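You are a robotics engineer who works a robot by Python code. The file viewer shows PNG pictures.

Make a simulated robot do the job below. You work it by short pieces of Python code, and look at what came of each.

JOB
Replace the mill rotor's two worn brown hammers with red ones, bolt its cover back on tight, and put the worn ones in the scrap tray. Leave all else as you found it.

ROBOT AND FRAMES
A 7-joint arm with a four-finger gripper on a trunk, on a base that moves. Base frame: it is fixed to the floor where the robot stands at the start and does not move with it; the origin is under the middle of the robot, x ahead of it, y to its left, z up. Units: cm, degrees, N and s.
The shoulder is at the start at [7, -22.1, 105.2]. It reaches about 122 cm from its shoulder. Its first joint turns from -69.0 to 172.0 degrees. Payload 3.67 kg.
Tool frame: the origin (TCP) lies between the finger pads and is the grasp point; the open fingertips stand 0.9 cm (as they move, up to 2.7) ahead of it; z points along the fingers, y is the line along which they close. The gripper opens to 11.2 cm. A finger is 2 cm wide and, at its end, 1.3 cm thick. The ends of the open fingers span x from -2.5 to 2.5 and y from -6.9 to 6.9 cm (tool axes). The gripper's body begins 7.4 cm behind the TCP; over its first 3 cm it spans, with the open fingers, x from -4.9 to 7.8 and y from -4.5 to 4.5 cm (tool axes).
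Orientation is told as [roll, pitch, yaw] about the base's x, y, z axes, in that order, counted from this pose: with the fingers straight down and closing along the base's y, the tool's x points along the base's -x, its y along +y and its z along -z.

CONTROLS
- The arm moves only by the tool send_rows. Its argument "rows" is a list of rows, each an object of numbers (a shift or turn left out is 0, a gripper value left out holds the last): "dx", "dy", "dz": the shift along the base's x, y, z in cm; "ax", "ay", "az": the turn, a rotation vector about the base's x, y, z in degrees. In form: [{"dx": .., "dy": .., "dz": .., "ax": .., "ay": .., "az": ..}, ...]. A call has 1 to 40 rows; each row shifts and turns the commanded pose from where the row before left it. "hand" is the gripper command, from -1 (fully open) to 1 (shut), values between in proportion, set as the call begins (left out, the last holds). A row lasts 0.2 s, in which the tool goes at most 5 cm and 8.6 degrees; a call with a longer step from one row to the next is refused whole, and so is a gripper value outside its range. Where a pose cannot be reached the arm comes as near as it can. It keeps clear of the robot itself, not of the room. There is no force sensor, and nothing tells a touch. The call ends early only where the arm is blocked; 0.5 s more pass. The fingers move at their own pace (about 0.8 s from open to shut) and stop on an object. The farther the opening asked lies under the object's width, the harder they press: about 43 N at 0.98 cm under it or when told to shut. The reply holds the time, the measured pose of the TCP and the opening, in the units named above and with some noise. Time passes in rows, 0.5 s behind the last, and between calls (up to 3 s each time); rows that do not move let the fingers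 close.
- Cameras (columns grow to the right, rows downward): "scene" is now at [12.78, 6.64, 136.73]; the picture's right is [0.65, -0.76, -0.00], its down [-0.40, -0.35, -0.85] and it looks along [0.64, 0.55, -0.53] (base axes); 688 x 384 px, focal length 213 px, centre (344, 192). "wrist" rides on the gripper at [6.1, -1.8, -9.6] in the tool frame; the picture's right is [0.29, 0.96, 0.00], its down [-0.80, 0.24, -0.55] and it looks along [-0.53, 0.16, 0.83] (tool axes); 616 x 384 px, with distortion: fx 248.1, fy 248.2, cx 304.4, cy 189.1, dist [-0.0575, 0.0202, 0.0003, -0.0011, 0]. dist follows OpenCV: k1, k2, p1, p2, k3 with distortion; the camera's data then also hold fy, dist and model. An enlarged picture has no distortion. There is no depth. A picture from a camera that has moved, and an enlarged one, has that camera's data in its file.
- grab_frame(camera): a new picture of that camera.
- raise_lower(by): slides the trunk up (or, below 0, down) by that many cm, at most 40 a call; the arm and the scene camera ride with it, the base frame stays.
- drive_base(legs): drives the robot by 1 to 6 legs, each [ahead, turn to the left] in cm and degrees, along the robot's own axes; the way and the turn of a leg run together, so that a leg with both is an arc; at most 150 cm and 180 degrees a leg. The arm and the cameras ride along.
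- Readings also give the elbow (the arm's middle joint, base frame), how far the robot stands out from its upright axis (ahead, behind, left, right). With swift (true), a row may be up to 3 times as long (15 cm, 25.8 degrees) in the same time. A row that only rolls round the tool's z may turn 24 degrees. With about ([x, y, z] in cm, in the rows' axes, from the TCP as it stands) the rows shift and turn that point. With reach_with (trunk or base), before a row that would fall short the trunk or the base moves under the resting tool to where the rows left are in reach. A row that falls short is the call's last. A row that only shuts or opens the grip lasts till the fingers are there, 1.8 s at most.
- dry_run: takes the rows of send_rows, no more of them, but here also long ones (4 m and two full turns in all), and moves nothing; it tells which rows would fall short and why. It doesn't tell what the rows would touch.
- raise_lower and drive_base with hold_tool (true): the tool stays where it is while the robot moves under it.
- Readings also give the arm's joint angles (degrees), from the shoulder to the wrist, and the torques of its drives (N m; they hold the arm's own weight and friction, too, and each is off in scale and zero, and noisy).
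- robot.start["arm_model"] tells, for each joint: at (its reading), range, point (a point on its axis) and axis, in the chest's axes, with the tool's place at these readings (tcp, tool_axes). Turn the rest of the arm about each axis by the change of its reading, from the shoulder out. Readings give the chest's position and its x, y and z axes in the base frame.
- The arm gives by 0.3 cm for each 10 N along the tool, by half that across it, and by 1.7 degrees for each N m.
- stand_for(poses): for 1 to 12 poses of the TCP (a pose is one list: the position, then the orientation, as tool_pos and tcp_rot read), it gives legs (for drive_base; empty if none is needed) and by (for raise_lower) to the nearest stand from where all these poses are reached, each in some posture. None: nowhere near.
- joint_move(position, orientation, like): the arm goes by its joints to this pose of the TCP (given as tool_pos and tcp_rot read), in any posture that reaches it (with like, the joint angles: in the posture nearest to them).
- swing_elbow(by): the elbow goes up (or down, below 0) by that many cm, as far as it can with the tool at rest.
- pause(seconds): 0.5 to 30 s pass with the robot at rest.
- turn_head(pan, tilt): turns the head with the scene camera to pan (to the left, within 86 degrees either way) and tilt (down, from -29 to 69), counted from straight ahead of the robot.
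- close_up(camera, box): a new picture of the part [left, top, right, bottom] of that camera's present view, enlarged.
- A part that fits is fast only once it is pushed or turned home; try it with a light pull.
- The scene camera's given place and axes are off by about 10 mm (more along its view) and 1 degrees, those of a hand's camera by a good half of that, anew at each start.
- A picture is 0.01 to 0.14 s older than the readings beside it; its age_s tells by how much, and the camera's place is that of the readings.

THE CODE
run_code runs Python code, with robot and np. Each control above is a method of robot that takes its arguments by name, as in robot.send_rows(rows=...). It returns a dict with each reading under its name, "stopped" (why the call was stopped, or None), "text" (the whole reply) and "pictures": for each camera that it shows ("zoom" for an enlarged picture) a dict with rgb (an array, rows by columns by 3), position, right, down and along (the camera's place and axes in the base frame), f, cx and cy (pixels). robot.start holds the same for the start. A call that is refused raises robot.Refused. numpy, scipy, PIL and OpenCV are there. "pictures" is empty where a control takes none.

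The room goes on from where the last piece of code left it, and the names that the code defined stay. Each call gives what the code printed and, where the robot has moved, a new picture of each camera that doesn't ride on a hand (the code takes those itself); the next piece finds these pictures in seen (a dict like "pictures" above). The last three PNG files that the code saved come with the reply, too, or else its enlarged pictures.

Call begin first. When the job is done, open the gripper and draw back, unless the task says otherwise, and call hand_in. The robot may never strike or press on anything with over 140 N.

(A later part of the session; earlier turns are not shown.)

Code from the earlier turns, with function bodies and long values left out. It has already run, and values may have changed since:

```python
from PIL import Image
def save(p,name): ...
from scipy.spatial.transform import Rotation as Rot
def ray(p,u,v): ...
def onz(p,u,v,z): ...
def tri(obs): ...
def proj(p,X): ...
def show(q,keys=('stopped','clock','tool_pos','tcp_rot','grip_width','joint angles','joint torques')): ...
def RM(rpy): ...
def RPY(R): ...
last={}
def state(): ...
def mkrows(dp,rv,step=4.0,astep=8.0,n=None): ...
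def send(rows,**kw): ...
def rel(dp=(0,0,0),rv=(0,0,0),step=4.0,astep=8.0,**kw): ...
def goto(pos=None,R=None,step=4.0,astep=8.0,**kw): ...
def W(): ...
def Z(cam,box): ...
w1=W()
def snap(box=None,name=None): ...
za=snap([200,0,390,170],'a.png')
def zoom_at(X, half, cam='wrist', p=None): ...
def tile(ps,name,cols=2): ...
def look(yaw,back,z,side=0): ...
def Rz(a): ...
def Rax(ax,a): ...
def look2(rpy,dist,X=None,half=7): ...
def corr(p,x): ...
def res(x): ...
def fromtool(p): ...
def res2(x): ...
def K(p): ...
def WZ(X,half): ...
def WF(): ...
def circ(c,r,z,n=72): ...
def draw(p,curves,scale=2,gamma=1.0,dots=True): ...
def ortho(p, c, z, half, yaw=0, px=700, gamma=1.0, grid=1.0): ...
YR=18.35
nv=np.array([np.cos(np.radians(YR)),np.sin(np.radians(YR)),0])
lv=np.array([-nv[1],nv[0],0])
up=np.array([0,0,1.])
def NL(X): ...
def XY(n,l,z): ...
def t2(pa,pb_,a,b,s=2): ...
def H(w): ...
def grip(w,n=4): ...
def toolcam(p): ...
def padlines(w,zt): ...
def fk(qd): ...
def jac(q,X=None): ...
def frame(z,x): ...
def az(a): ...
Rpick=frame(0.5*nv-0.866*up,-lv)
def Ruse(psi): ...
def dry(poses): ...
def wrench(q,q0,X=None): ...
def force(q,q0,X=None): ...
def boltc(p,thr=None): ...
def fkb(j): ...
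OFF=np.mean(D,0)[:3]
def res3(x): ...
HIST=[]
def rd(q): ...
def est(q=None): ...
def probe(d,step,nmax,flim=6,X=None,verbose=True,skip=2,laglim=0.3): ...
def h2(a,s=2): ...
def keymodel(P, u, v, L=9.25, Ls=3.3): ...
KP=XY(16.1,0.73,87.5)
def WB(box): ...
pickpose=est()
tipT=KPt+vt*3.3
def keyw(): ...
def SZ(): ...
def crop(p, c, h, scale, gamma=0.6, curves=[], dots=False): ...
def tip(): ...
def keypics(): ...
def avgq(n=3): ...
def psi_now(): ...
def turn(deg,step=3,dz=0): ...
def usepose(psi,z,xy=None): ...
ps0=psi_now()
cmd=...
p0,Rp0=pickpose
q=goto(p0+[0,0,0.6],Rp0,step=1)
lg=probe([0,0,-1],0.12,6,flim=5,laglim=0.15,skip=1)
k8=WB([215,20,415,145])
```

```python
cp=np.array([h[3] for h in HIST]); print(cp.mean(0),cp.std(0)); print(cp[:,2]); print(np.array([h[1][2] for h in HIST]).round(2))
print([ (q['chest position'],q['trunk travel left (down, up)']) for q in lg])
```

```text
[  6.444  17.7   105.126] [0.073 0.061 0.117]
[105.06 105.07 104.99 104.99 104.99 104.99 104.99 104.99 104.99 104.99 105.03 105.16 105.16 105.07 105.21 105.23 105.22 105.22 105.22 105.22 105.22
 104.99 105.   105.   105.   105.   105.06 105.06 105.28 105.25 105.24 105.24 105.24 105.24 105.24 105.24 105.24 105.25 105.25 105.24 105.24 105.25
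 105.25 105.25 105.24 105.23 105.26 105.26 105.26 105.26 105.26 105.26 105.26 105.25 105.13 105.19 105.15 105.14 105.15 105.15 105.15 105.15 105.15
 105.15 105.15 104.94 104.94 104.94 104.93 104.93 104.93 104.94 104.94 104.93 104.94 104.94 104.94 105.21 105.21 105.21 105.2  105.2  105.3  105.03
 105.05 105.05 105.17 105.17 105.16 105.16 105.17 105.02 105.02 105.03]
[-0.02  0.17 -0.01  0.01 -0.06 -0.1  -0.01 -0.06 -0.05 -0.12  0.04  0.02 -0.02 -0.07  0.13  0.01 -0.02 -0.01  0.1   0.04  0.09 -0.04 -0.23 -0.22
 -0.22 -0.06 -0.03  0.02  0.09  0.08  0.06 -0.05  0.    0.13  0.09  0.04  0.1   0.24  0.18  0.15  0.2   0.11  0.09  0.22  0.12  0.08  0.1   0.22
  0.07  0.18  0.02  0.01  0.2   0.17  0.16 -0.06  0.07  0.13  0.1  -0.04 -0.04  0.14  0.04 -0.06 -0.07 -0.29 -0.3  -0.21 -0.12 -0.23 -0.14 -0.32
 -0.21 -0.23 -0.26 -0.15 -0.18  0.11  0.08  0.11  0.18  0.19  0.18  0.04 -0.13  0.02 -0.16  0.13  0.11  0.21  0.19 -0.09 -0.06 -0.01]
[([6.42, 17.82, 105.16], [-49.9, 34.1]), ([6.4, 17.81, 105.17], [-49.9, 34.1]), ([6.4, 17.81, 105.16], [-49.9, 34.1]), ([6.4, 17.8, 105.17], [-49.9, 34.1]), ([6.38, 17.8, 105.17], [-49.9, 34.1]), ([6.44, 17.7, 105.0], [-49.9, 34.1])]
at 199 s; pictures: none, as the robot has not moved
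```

```python
def est(q=None):
    q=last if q is None else q
    pp,RR=fkb(q['joint angles']); j=np.array(q['joint angles']); cq=np.array(q['chest position'])
    num=OFF*1.0;den=1.0
    for jj,d,tp,cp in HIST:
        w=np.exp(-np.sum((jj-j)[:6]**2)/(2*15**2)-((jj-j)[6]/60)**2/2); num=num+w*d;den+=w
    off=num/den
    zs=[cq[2]-105.12,q['tool_pos'][2]-pp[2]]
    for jj,d,tp,cp in HIST[-2::-1]:
        if np.linalg.norm(cp-cq)>0.06: break
        zs.append(d[2])
    off[2]=np.mean(zs[:12])
    Rm=Rot.from_matrix([RR,RM(q['tcp_rot'])]).mean().as_matrix()
    return pp+off,Rm
cur=est
C=np.array([68.82,27.6,94.25])
grip(3.0)
YS=-80
q=goto([C[0],C[1],104],[0,0,YR+60]); q=goto(None,[0,0,YR]); q=goto([C[0],C[1],98.2],[0,0,YR]); show(q)
def boltcurves(zt=None):
    zt=C[2] if zt is None else zt
    return [circ(C,0.65,zt),circ(C,1.8,93.45)]
k=WB([220,80,420,205]); Image.fromarray(draw(k,boltcurves(),2,0.6,True)).save('a.png')
p0_,R_=est()
print(dry([(p0_,RM([0,0,a])) for a in (-20,-60,-90,-110)])); print(dry([(p0_,RM([0,0,a])) for a in (60,120,180,220,240)]))
```

```text
{'stopped': None, 'clock': 204.4, 'tool_pos': [68.81, 27.69, 98.06], 'tcp_rot': [0.2, 0.1, 18.3], 'grip_width': 2.99, 'joint angles': [145.1, 28.3, 40.3, 117.1, -49.9, -60.3, 56.4], 'joint torques': [33.71, -3.54, 8.73, -7.84, -0.18, -0.18, -0.28]}
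every row is in reach
every row is in reach
at 204 s; pictures: scene, a.png
```

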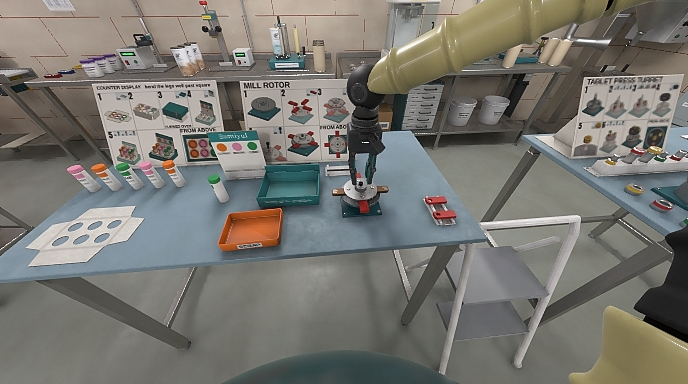

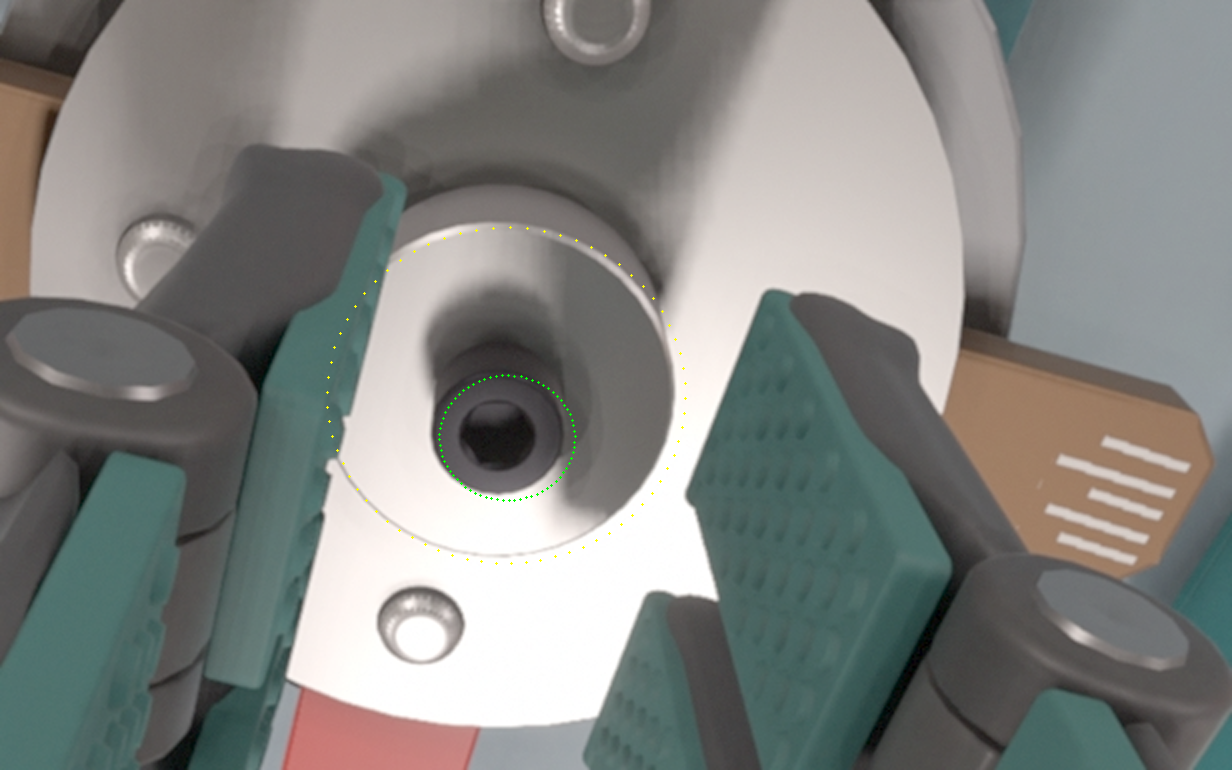

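```python
print(onz(k,*h2((498,434)),94.27))
def yaw_now():
    R=est()[1]; return np.degrees(np.arctan2(-R[1,0],-R[0,0]))
def roll(deg,dz=0,step=15):
    n=int(np.ceil(abs(deg)/step)); return send([dict(az=deg/n,dz=dz/n)]*n)
C=np.array([68.82,27.55,94.27])
grip(2.2)
goto([C[0],C[1],97.2],[0,0,YR]); goto([C[0],C[1],96.3],[0,0,YR],step=0.5); print(est()[0])
ka=WB([253,110,356,174])
q=grip(0,5); show(q); print(est()[0])
s7=SZ(); Image.fromarray(draw(crop(s7,(378,215),70,5),[],1,0.55)).save('a.png')
y0=yaw_now(); q=roll(30,step=5); print(yaw_now()-y0); show(q)
grip(2.2); roll(-30); kb=WB([253,110,356,174])
tile([draw(ka,[],1,0.5),draw(kb,[],1,0.5)],'b.png')
```

```text
[68.817 27.493 94.27 ]
[68.819 27.542 96.444]
{'stopped': None, 'clock': 208.2, 'tool_pos': [68.83, 27.69, 96.49], 'tcp_rot': [-0.2, 0.1, 18.7], 'grip_width': 0.38, 'joint angles': [143.8, 28.0, 40.0, 117.7, -51.5, -59.2, 57.1], 'joint torques': [35.04, -3.94, 8.86, -7.23, -0.01, 0.11, -0.27]}
[68.803 27.618 96.365]
29.905947053706715
{'stopped': None, 'clock': 209.8, 'tool_pos': [68.82, 27.68, 96.5], 'tcp_rot': [-0.2, 0.1, 48.7], 'grip_width': 0.38, 'joint angles': [140.1, 31.6, 45.1, 117.8, -56.2, -63.2, 30.9], 'joint torques': [34.43, -3.43, 9.33, -5.95, 0.18, -1.08, -0.35]}
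at 212 s; pictures: scene, a.png, b.png
```

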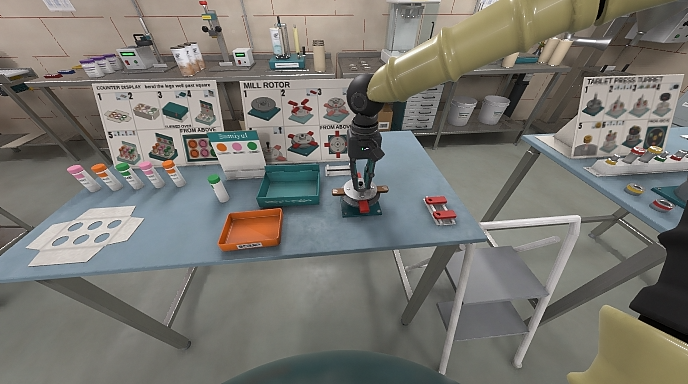

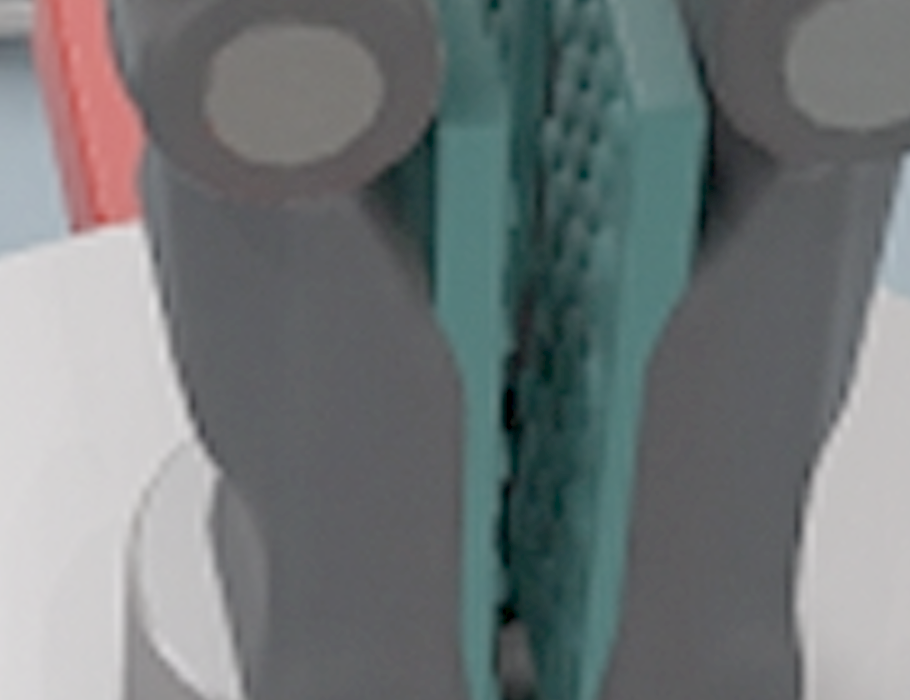

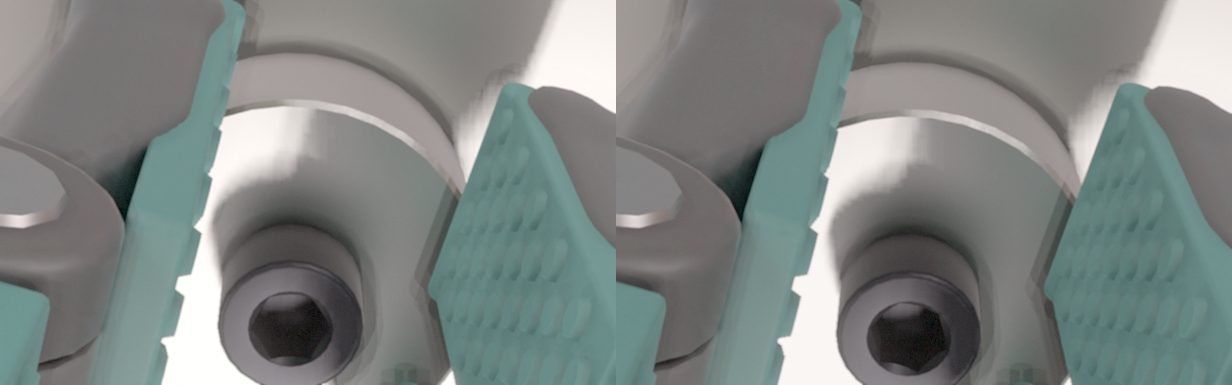

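```python
turned=130.
def boltpic():
    return WB([253,125,356,189])
def stroke(deg,dz,w=0.25):
    q=grip(w,4); w0=q['grip_width']; z0=est()[0][2]
    q=roll(deg,dz,step=16); print('w',w0,q['grip_width'],'z',round(z0,2),est()[0].round(2),'j7',q['joint angles'][6],q['joint torques'])
    return q
def sidepic(h=45,sc=5,c=(378,225)):
    return draw(crop(SZ(),c,h,sc),[],1,0.55)
roll(-103); print(yaw_now(),est()[0]); goto([C[0],C[1],96.35],[0,0,-85]); pics=[boltpic()]
stroke(320,0.1); turned+=320; grip(2.2); roll(-217); sp=[sidepic()]; roll(-103); pics.append(boltpic())
stroke(320,0.1); turned+=320; grip(2.2); roll(-217); sp.append(sidepic()); roll(-103); pics.append(boltpic())
tile([draw(p,[],1,0.5) for p in pics],'a.png'); tile(sp,'b.png')
```

```text
-84.6530774759192 [68.703 27.474 96.331]
w 0.42 0.4 z 96.46 [68.88 27.56 96.56] j7 -146.5 [40.06, -1.91, 12.66, -6.95, -1.07, -1.26, -0.19]
w 0.44 0.42 z 96.68 [68.81 27.65 96.78] j7 -146.2 [39.67, -2.16, 14.24, -5.73, -0.4, 0.14, -0.03]
at 238 s; pictures: scene, a.png, b.png
```

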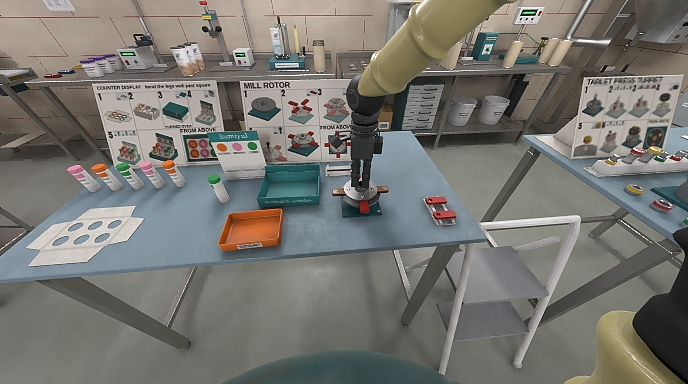

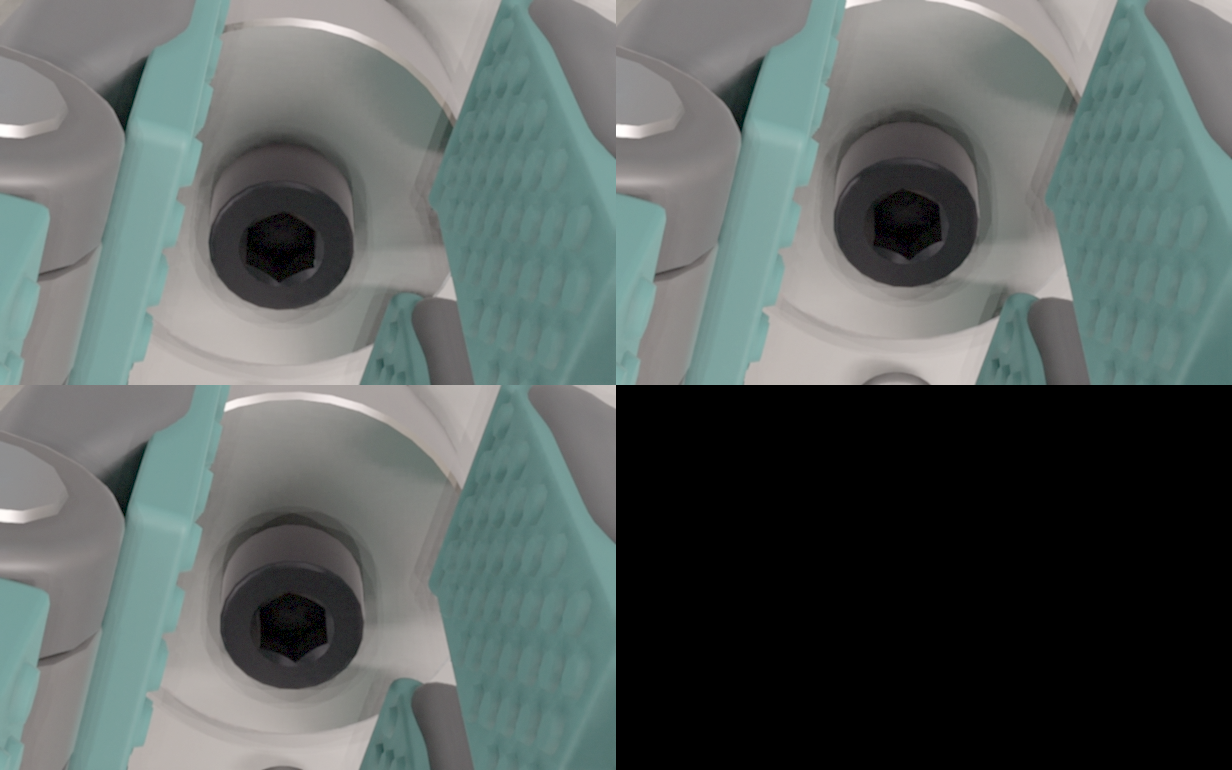

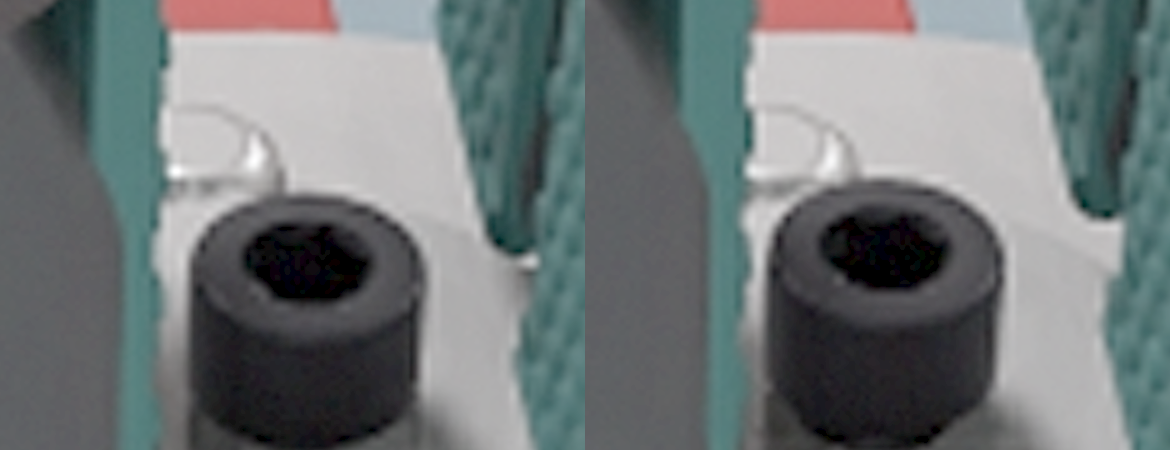

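```python
def pulltest(d=0.4):
    a=dict(last); za=fkb(a['joint angles'])[0][2]+a['chest position'][2]
    q=rel([0,0,d],step=0.2); zb=fkb(q['joint angles'])[0][2]+q['chest position'][2]
    r=q['tool_pos'][2]-a['tool_pos'][2]; F=force(q,a)
    rel([0,0,-d],step=0.2); print('  pull: rose %.2f / %.2f'%(zb-za,r),F.round(1)); return (zb-za+r)/2
sp=[]
for i in range(3):
    goto([C[0],C[1],96.3+turned/360*0.125],[0,0,-85])
    stroke(320,0.11); turned+=320; r=pulltest(); grip(2.2); roll(-217); sp.append(sidepic(55,4)); roll(-103)
    if r>0.28: break
tile(sp,'b.png'); print(turned); show(last)
```

```text
w 0.48 0.38 z 96.57 [68.83 27.6  96.69] j7 -146.5 [39.52, -2.51, 14.58, -6.68, -0.8, -0.19, -0.23]
  pull: rose 0.08 / 0.01 [ 0.5 -2.6 12.1]
w 0.74 0.44 z 96.69 [68.81 27.61 96.9 ] j7 -146.0 [39.32, -3.77, 14.17, -4.33, 0.38, 0.51, -0.15]
  pull: rose -0.01 / 0.01 [ 1.7 -3.5 11. ]
w 0.57 0.47 z 96.75 [68.75 27.54 96.96] j7 -145.9 [37.06, -2.76, 13.74, -4.42, 0.07, -0.1, -0.29]
  pull: rose 0.40 / 0.41 [ 0.5 -0.4 -0.6]
1730.0
{'stopped': None, 'clock': 280.9, 'tool_pos': [68.83, 27.56, 96.95], 'tcp_rot': [-0.1, 0.5, -85.0], 'grip_width': 2.2, 'joint angles': [153.9, 14.4, 25.0, 117.8, -31.4, -47.2, 143.8], 'joint torques': [31.25, 0.74, 4.5, -9.02, -0.07, -0.16, -0.33]}
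at 281 s; pictures: scene, b.png
```

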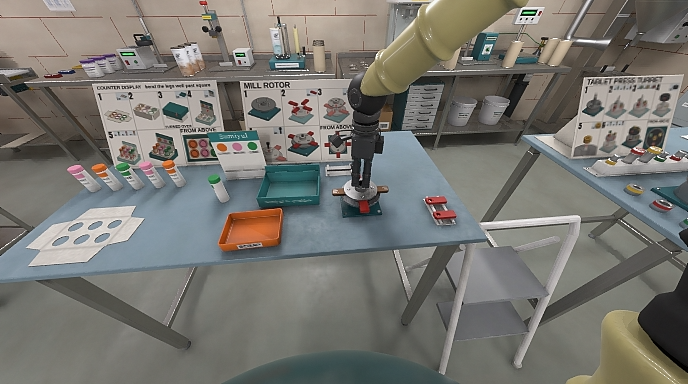

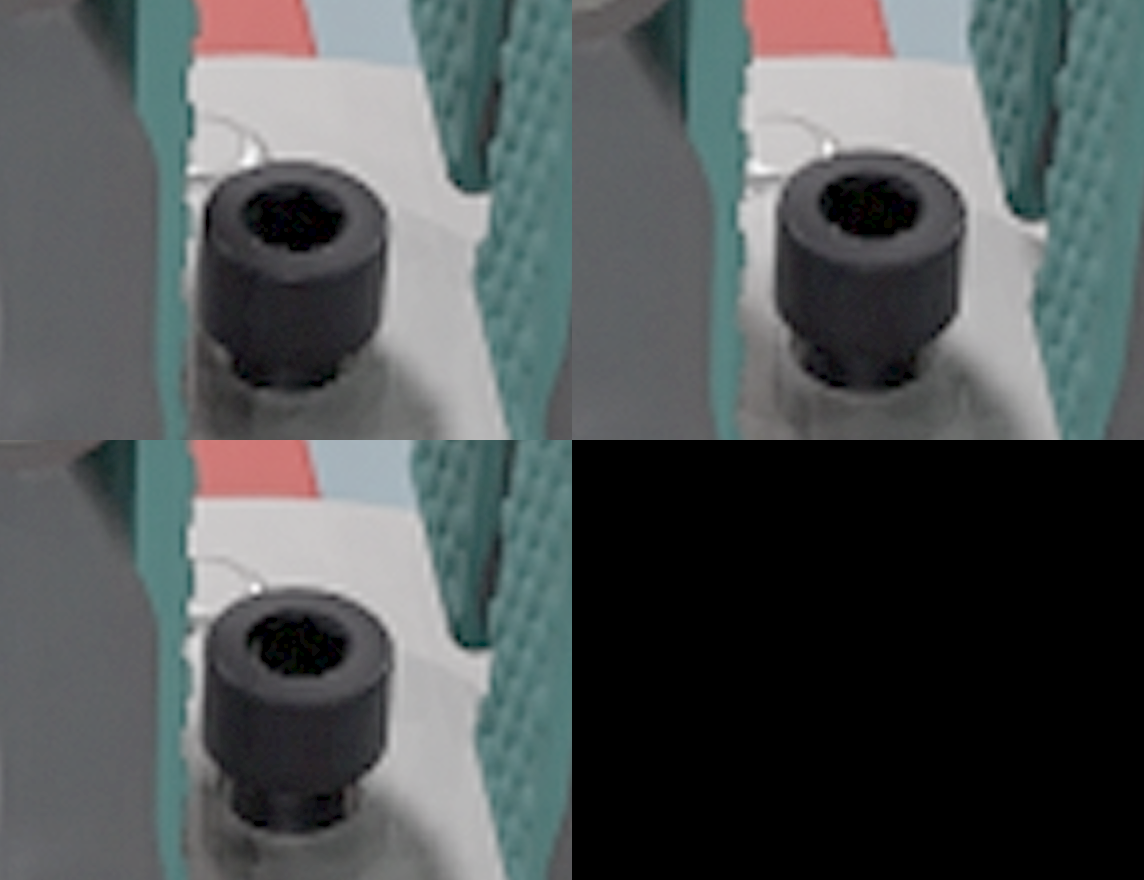

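```python
grip(5.5); roll(103); goto([C[0],C[1],97],[0,0,YR]); 
q=goto([C[0],C[1],94.9],[0,0,YR],step=1); show(q); print(est()[0])
k=WB([170,60,470,247]); Image.fromarray(draw(k,[circ(C,1.8,93.45),circ(C,5.1,91.75)],2,0.6,True)).save('a.png')
save(zoom_at(C,7,'scene'),'b.png')
```

```text
{'stopped': None, 'clock': 285.3, 'tool_pos': [68.89, 27.45, 94.88], 'tcp_rot': [-0.2, 0.0, 18.1], 'grip_width': 5.48, 'joint angles': [140.1, 30.6, 43.3, 118.3, -56.2, -60.9, 61.3], 'joint torques': [35.09, -3.08, 9.87, -6.2, -0.12, 0.13, -0.27]}
[68.826 27.521 94.874]
at 285 s; pictures: scene, a.png, b.png
```

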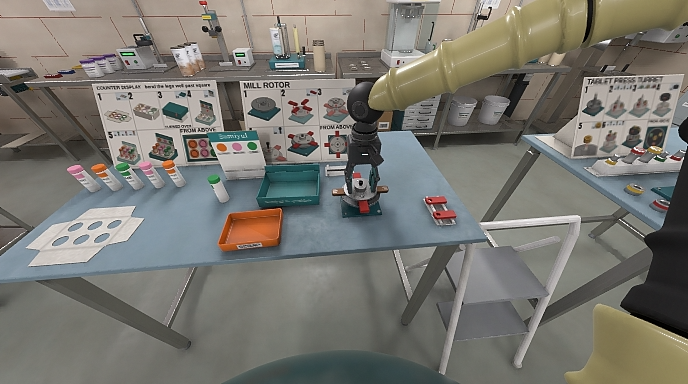

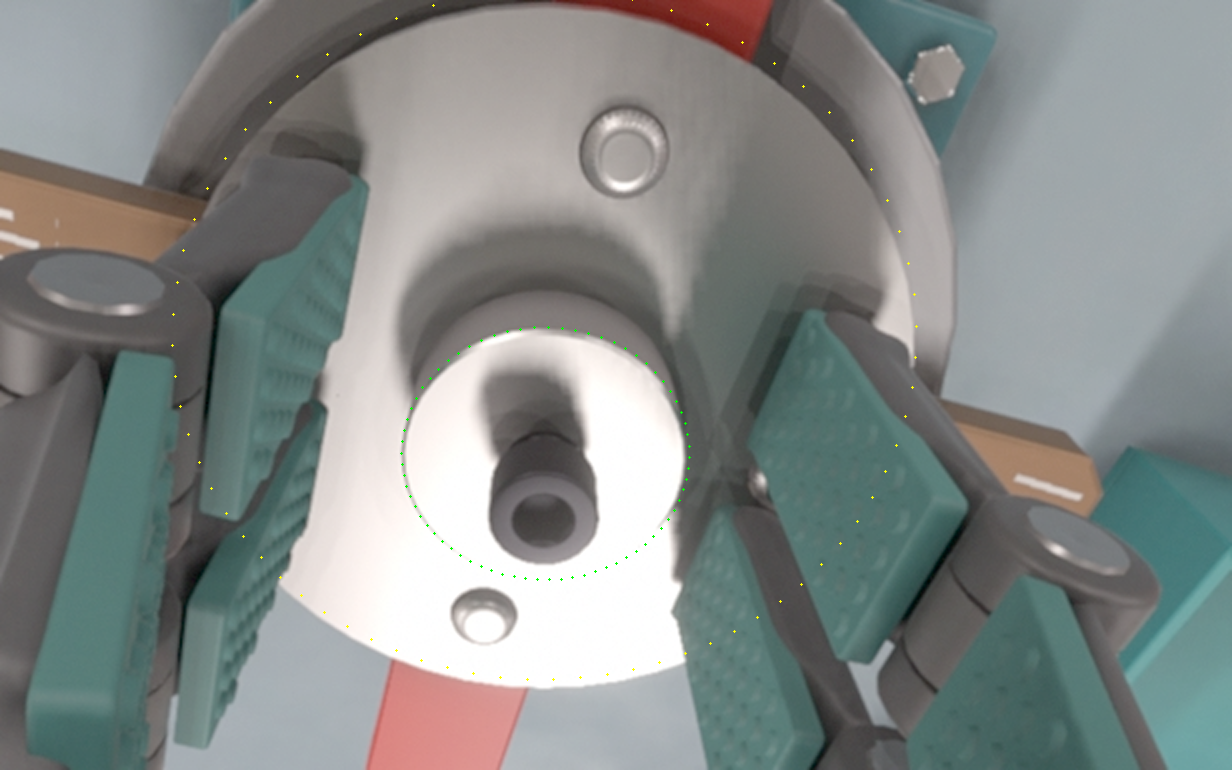

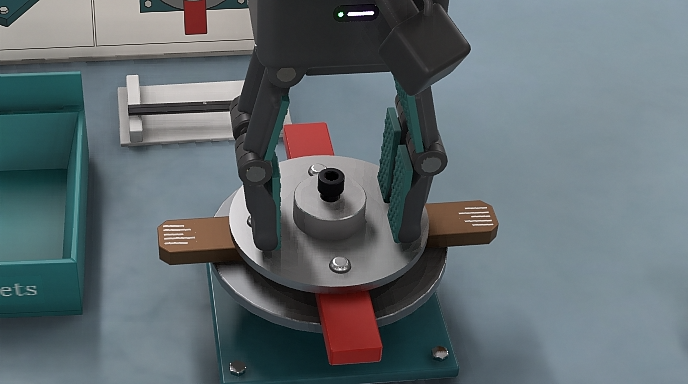

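```python
grip(4.0,3); q=grip(0,4); show(q); coverpose=est(); print(coverpose[0]); qcover=dict(last)
kc0=WB([170,60,470,247]); sc0=SZ()
lg=probe([0,0,1],0.25,8,flim=14,laglim=0.45,skip=1)
Image.fromarray(draw(WB([170,60,470,247]),[],2,0.6,True)).save('a.png')
Image.fromarray(draw(SZ(),[],2,0.7)).save('b.png')
```

```text
{'stopped': None, 'clock': 287.5, 'tool_pos': [68.74, 27.58, 94.91], 'tcp_rot': [-0.3, 0.1, 18.1], 'grip_width': 3.49, 'joint angles': [140.1, 30.5, 43.3, 118.4, -56.2, -60.9, 61.4], 'joint torques': [35.48, -3.29, 10.0, -6.41, -0.06, -0.2, -0.37]}
[68.707 27.543 94.835]
0 [68.76 27.55 95.06] [68.76, 27.55, 94.97] [-0.3, 0.1, 18.1] lag 0.00 F [0. 0. 0.]
1 [68.83 27.47 95.12] [68.75, 27.58, 95.1] [-0.2, 0.1, 18.2] lag 0.19 F [-0.5 -0.2  1.1]
2 [68.75 27.52 95.36] [68.68, 27.56, 95.22] [-0.3, 0.1, 18.2] lag 0.20 F [-1.2 -2.   6.4]
3 [68.82 27.46 95.64] [68.8, 27.52, 95.72] [-0.3, 0.0, 18.2] lag 0.17 F [-1.9  2.4 -0.1]
4 [68.82 27.5  95.94] [68.72, 27.58, 95.97] [-0.3, 0.0, 18.2] lag 0.12 F [-1.3  1.6 -0.4]
5 [68.87 27.54 96.37] [68.94, 27.55, 96.29] [-0.3, 0.0, 18.2] lag -0.06 F [-1.5  1.1  0.8]
6 [68.8  27.62 96.56] [68.97, 27.61, 96.58] [-0.3, 0.0, 18.2] lag -0.00 F [-1.6  1.3  1.7]
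7 [68.78 27.58 96.83] [68.76, 27.52, 96.74] [-0.3, 0.0, 18.2] lag -0.02 F [-0.4  1.1  1.5]
at 292 s; pictures: scene, a.png, b.png
```

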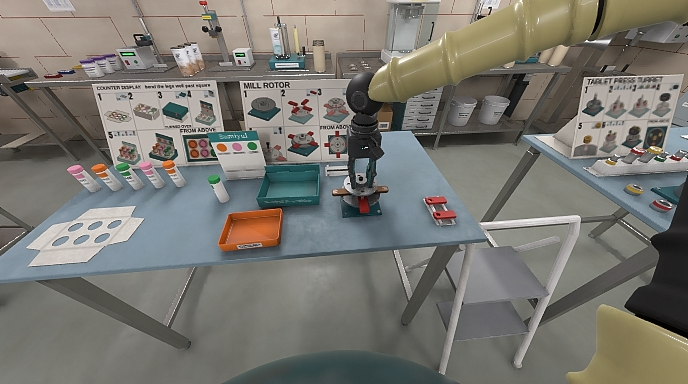

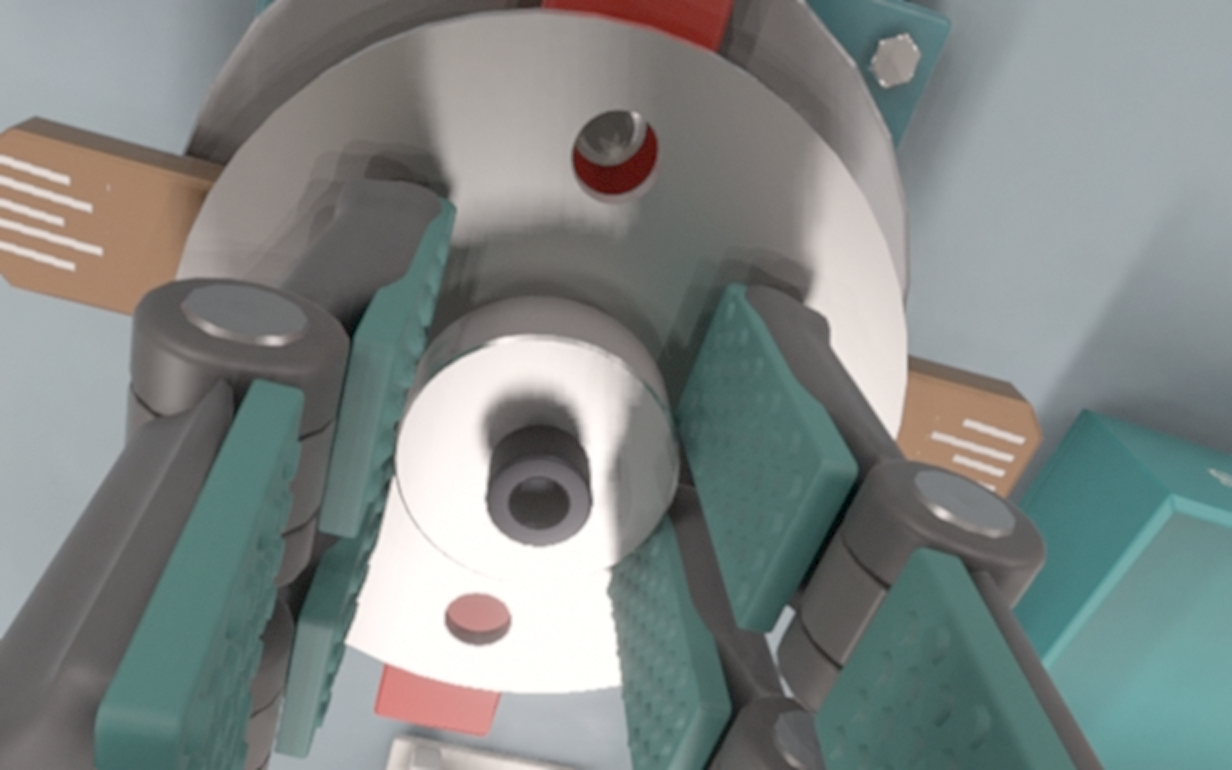

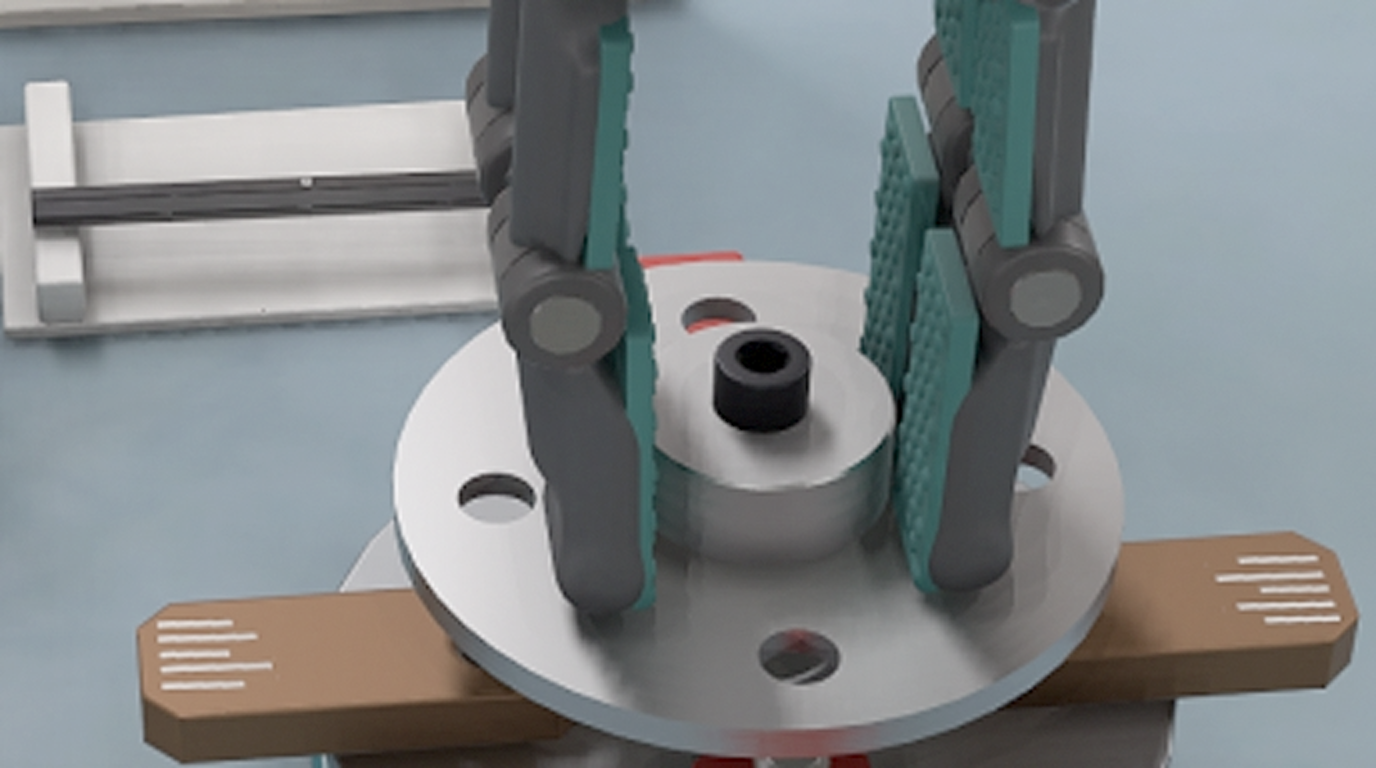

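```python
kc1=WB([170,60,470,247])
rel([0,0,6],step=1.5)
PC=XY(11,-16,0)
q=goto([PC[0],PC[1],102.5],coverpose[1],step=2.5); q=goto([PC[0],PC[1],92.0],coverpose[1],step=2); show(q)
save(zoom_at(np.array([PC[0],PC[1],89]),6,'scene'),'a.png')
Image.fromarray(draw(SZ(),[],2,0.7)).save('b.png')
lg=probe([0,0,-1],0.2,16,flim=7,laglim=0.35,skip=2)
save(zoom_at(np.array([PC[0],PC[1],89]),6,'scene'),'c.png')
```

```text
{'stopped': None, 'clock': 297.5, 'tool_pos': [84.04, 15.86, 91.82], 'tcp_rot': [-0.1, 0.1, 18.2], 'grip_width': 3.49, 'joint angles': [134.8, 40.7, 38.0, 105.0, -61.0, -66.2, 43.2], 'joint torques': [41.59, -8.72, 13.43, -6.8, 0.03, -0.4, -0.26]}
0 [84.12 15.85 91.67] [84.11, 15.82, 91.48] [-0.1, 0.1, 18.2] lag 0.00 F [0. 0. 0.]
1 [84.11 15.89 91.35] [84.19, 16.01, 91.4] [-0.1, 0.2, 18.2] lag 0.00 F [0. 0. 0.]
2 [84.25 15.85 91.23] [84.28, 15.87, 91.31] [-0.1, 0.1, 18.2] lag 0.08 F [0.2 0.4 0.5]
3 [84.25 15.94 91.01] [84.24, 15.93, 90.99] [-0.1, 0.2, 18.2] lag 0.06 F [ 1.1  0.4 -0.6]
4 [84.19 15.99 90.78] [84.13, 15.95, 90.73] [-0.1, 0.1, 18.2] lag 0.03 F [-1.1 -0.3  0.7]
5 [84.3  15.95 90.61] [84.17, 15.9, 90.55] [-0.1, 0.1, 18.2] lag 0.06 F [-0.1  0.8  0.8]
6 [84.25 15.93 90.4 ] [84.14, 15.95, 90.38] [-0.1, 0.1, 18.2] lag 0.05 F [ 0.5 -0.3 -0.2]
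7 [84.21 15.91 90.18] [84.4, 15.86, 90.19] [-0.1, 0.1, 18.2] lag 0.03 F [-0.  -0.6  0.2]
8 [84.29 15.87 90.01] [84.32, 15.79, 90.0] [-0.1, 0.2, 18.2] lag 0.06 F [-0.3  0.1  0.1]
9 [84.27 15.87 89.9 ] [84.22, 15.91, 89.84] [-0.1, 0.1, 18.2] lag 0.15 F [ 1.   1.1 -1.1]
10 [84.24 15.88 89.66] [84.24, 15.81, 89.57] [-0.1, 0.1, 18.2] lag 0.11 F [-0.4 -0.3  1.8]
11 [84.23 15.87 89.39] [84.34, 15.9, 89.51] [-0.1, 0.1, 18.2] lag 0.04 F [-0.  -0.1  0.2]
12 [84.23 15.88 89.32] [84.16, 15.8, 89.27] [-0.2, 0.1, 18.2] lag 0.17 F [ 0.8 -1.  -2.1]
13 [84.32 15.89 89.31] [84.18, 15.82, 89.27] [-0.2, 0.1, 18.2] lag 0.36 F [ 2.1  2.5 -8.6]
at 306 s; pictures: scene, a.png, b.png, c.png
```

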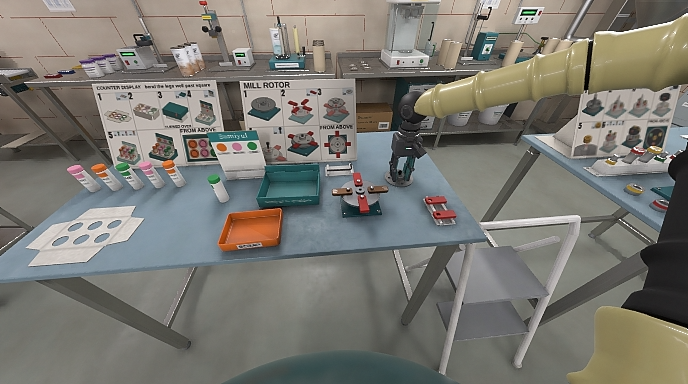

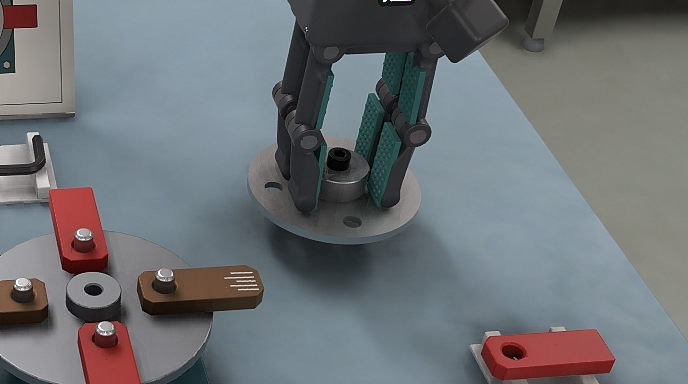

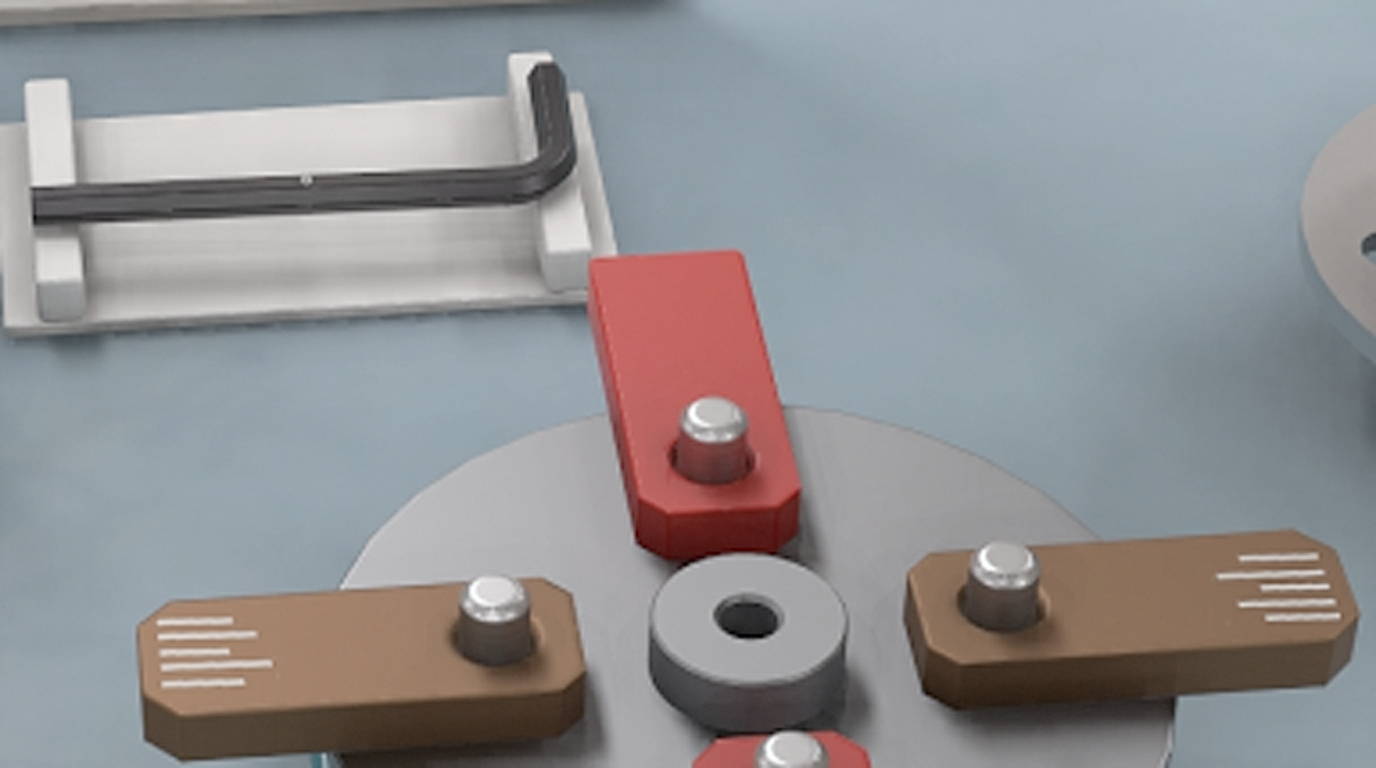

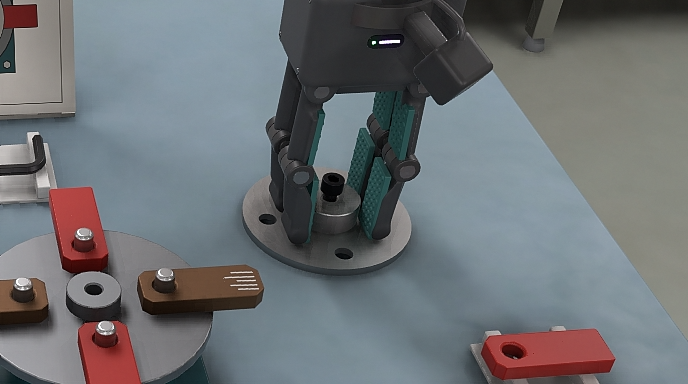

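```python
rel([0,0,0.2]); coverdown=est(); print(coverdown[0]); grip(5.5); kd=WB([170,60,470,247]); rel([0,0,13],step=2.5); grip(11.2)
Cm=np.array([C[0],C[1],91.3])
look2([0,30,YR],25,X=Cm); r1=WZ(Cm,8)
look2([0,0,YR+90],24,X=Cm); r2=WZ(Cm,9.5)
Image.fromarray(ortho(r1,C,91.3,10,YR,900,0.8)).save('a.png')
Image.fromarray(ortho(r2,C,91.3,10,YR,900,0.8)).save('b.png')
SP=XY(-6,-24,88)
look2([0,30,YR],24,X=SP); h1=WZ(SP,7)
look2([0,0,YR],24,X=SP); h2_=WZ(SP,7)
tile([h1,h2_],'c.png')
```

```text
[84.223 15.888 89.257]
to [ 68.927  25.268 104.531]
{'tool_pos': [68.91, 25.13, 104.53], 'tcp_rot': [0.0, 30.2, 18.3], 'joint angles': [136.7, 30.4, 47.1, 101.5, -30.1, -91.8, 46.4]}
to [ 72.84   21.909 101.62 ]
{'tool_pos': [72.66, 21.89, 101.62], 'tcp_rot': [-0.1, -0.1, 108.4], 'joint angles': [130.3, 45.6, 62.3, 114.6, -64.1, -82.0, -29.3]}
to [ 70.779   0.765 100.247]
{'tool_pos': [70.89, 0.67, 100.4], 'tcp_rot': [0.1, 30.3, 18.4], 'joint angles': [143.1, 55.8, 38.6, 110.4, -46.7, -101.5, 39.3]}
to [65.04  -1.139 98.32 ]
{'tool_pos': [65.12, -1.26, 98.18], 'tcp_rot': [-0.1, -0.3, 18.4], 'joint angles': [154.8, 74.5, 39.9, 132.2, -70.6, -90.5, 51.0]}
at 322 s; pictures: scene, a.png, b.png, c.png
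```

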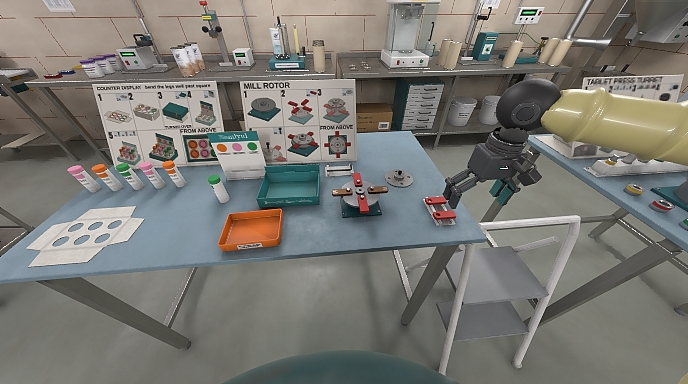

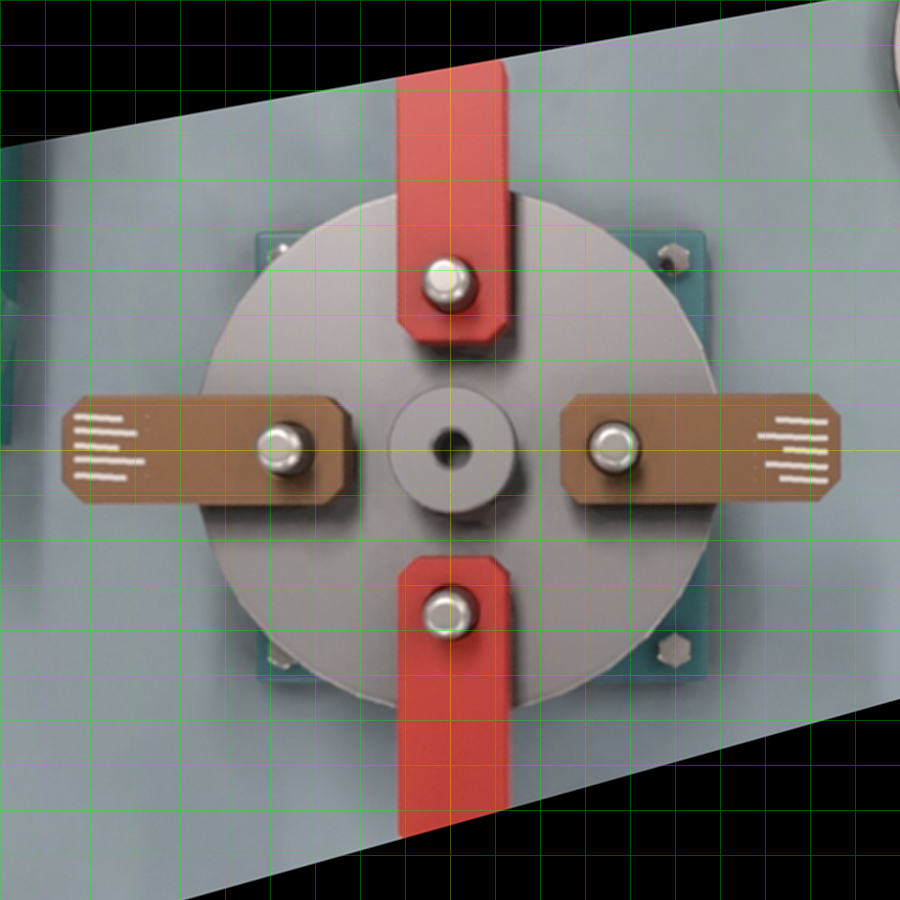

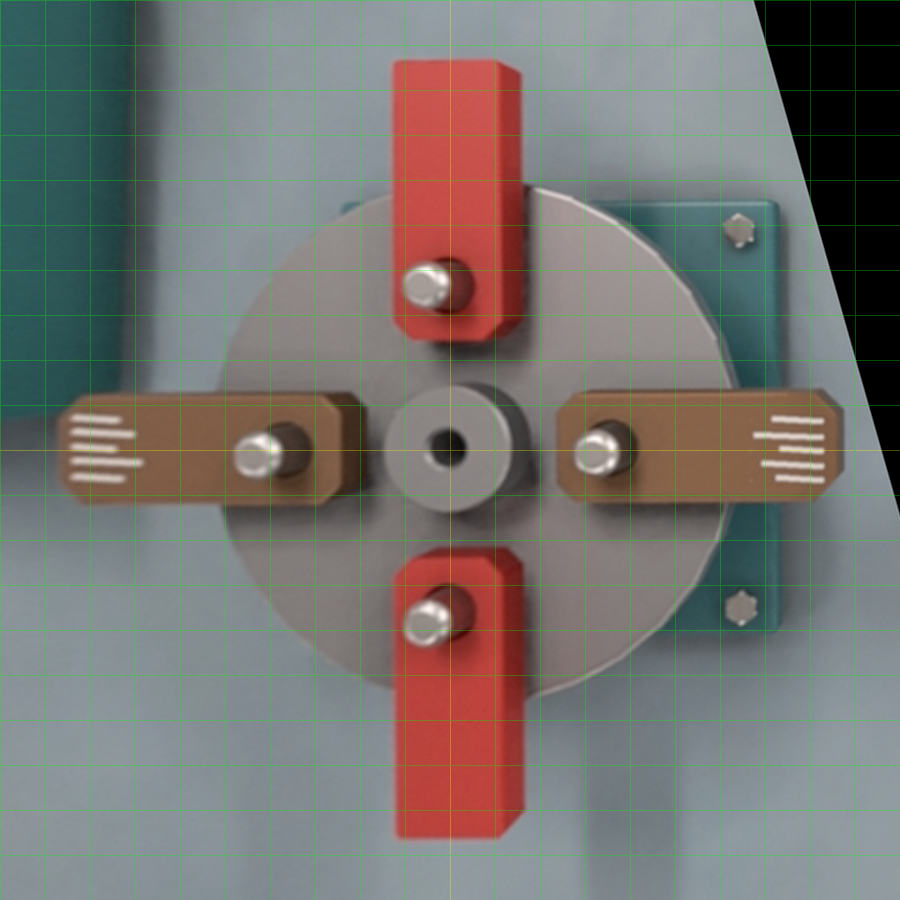

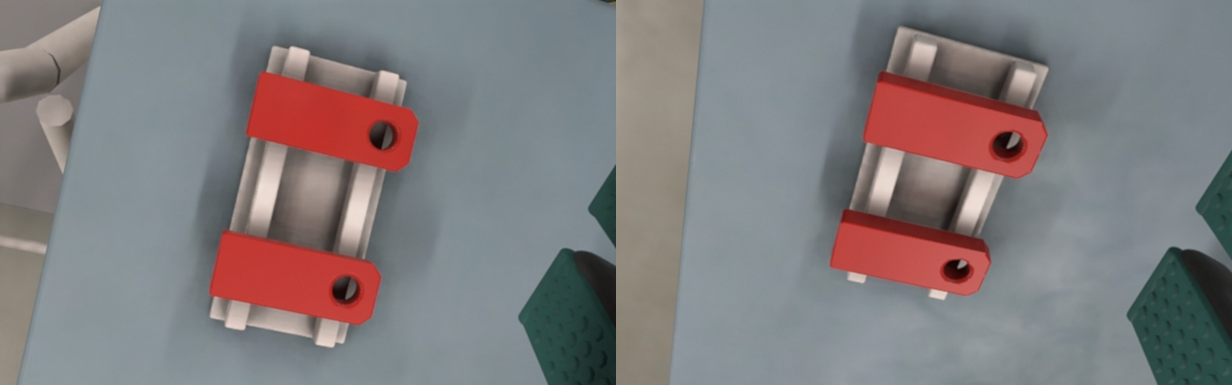

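```python
for n,(a,b) in dict(hole1=((383,134),(393,146)),c1=((247,133),(248,141)),hole2=((346,289),(341,270)),c2=((210,294),(215,267)),rail=((334,347),(329,299))).items():
    X,e=tri([(h1,*a),(h2_,*b)]); print(n,NL(X),e)
Image.fromarray(ortho(h1,SP,88.4,7,YR,840,0.8)).save('a.png')
w1['tp'],w1['tR']=za['tp'],za['tR']; w1K=K(w1)
Image.fromarray(ortho(w1K,XY(-3,24,0),89,20,YR,800,0.8,2)).save('b.png')
rel([0,0,4]); grip(4.2)
RR_=RM([0,0,YR-90]); RL_=RM([0,0,YR+90])
q=goto(XY(0,-6.0,101),RR_); q=goto(XY(0,-6.0,95.0),RR_,step=2); show(q)
def hammer(c,d,z):
    # c: hole centre, d: unit vector to the outer end
    e=np.cross(up,d); c=np.array([c[0],c[1],z])
    o=np.array([c+d*5+e*1.2,c+d*5-e*1.2,c-d*0.8-e*1.2,c-d*1.2-e*0.8,c-d*1.2+e*0.8,c-d*0.8+e*1.2,c+d*5+e*1.2])
    return [o,circ(c,0.55,z)]
k=WB([200,40,420,177]); Image.fromarray(draw(k,hammer(XY(0,-3.62,0),-lv,91.4)+[circ(XY(0,-3.62,0),0.3,92.25)],2,0.7,False)).save('c.png')
```

```text
hole1 [ -8.776 -21.708  88.112] [0.046, 0.046]
c1 [ -7.6   -26.647  88.144] [0.03, 0.03]
hole2 [ -2.784 -21.68   88.031] [0.031, 0.031]
c2 [ -1.572 -26.602  88.041] [0.037, 0.037]
rail [ -0.262 -21.351  87.036] [0.022, 0.022]
{'stopped': None, 'clock': 329.7, 'tool_pos': [70.81, 21.77, 94.97], 'tcp_rot': [-0.1, 0.1, -71.5], 'grip_width': 4.15, 'joint angles': [141.2, 37.6, 41.2, 119.6, -59.1, -63.8, 147.6], 'joint torques': [34.04, -7.33, 10.62, -6.11, 0.12, -0.16, -0.33]}
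at 330 s; pictures: scene, a.png, b.png, c.png
```

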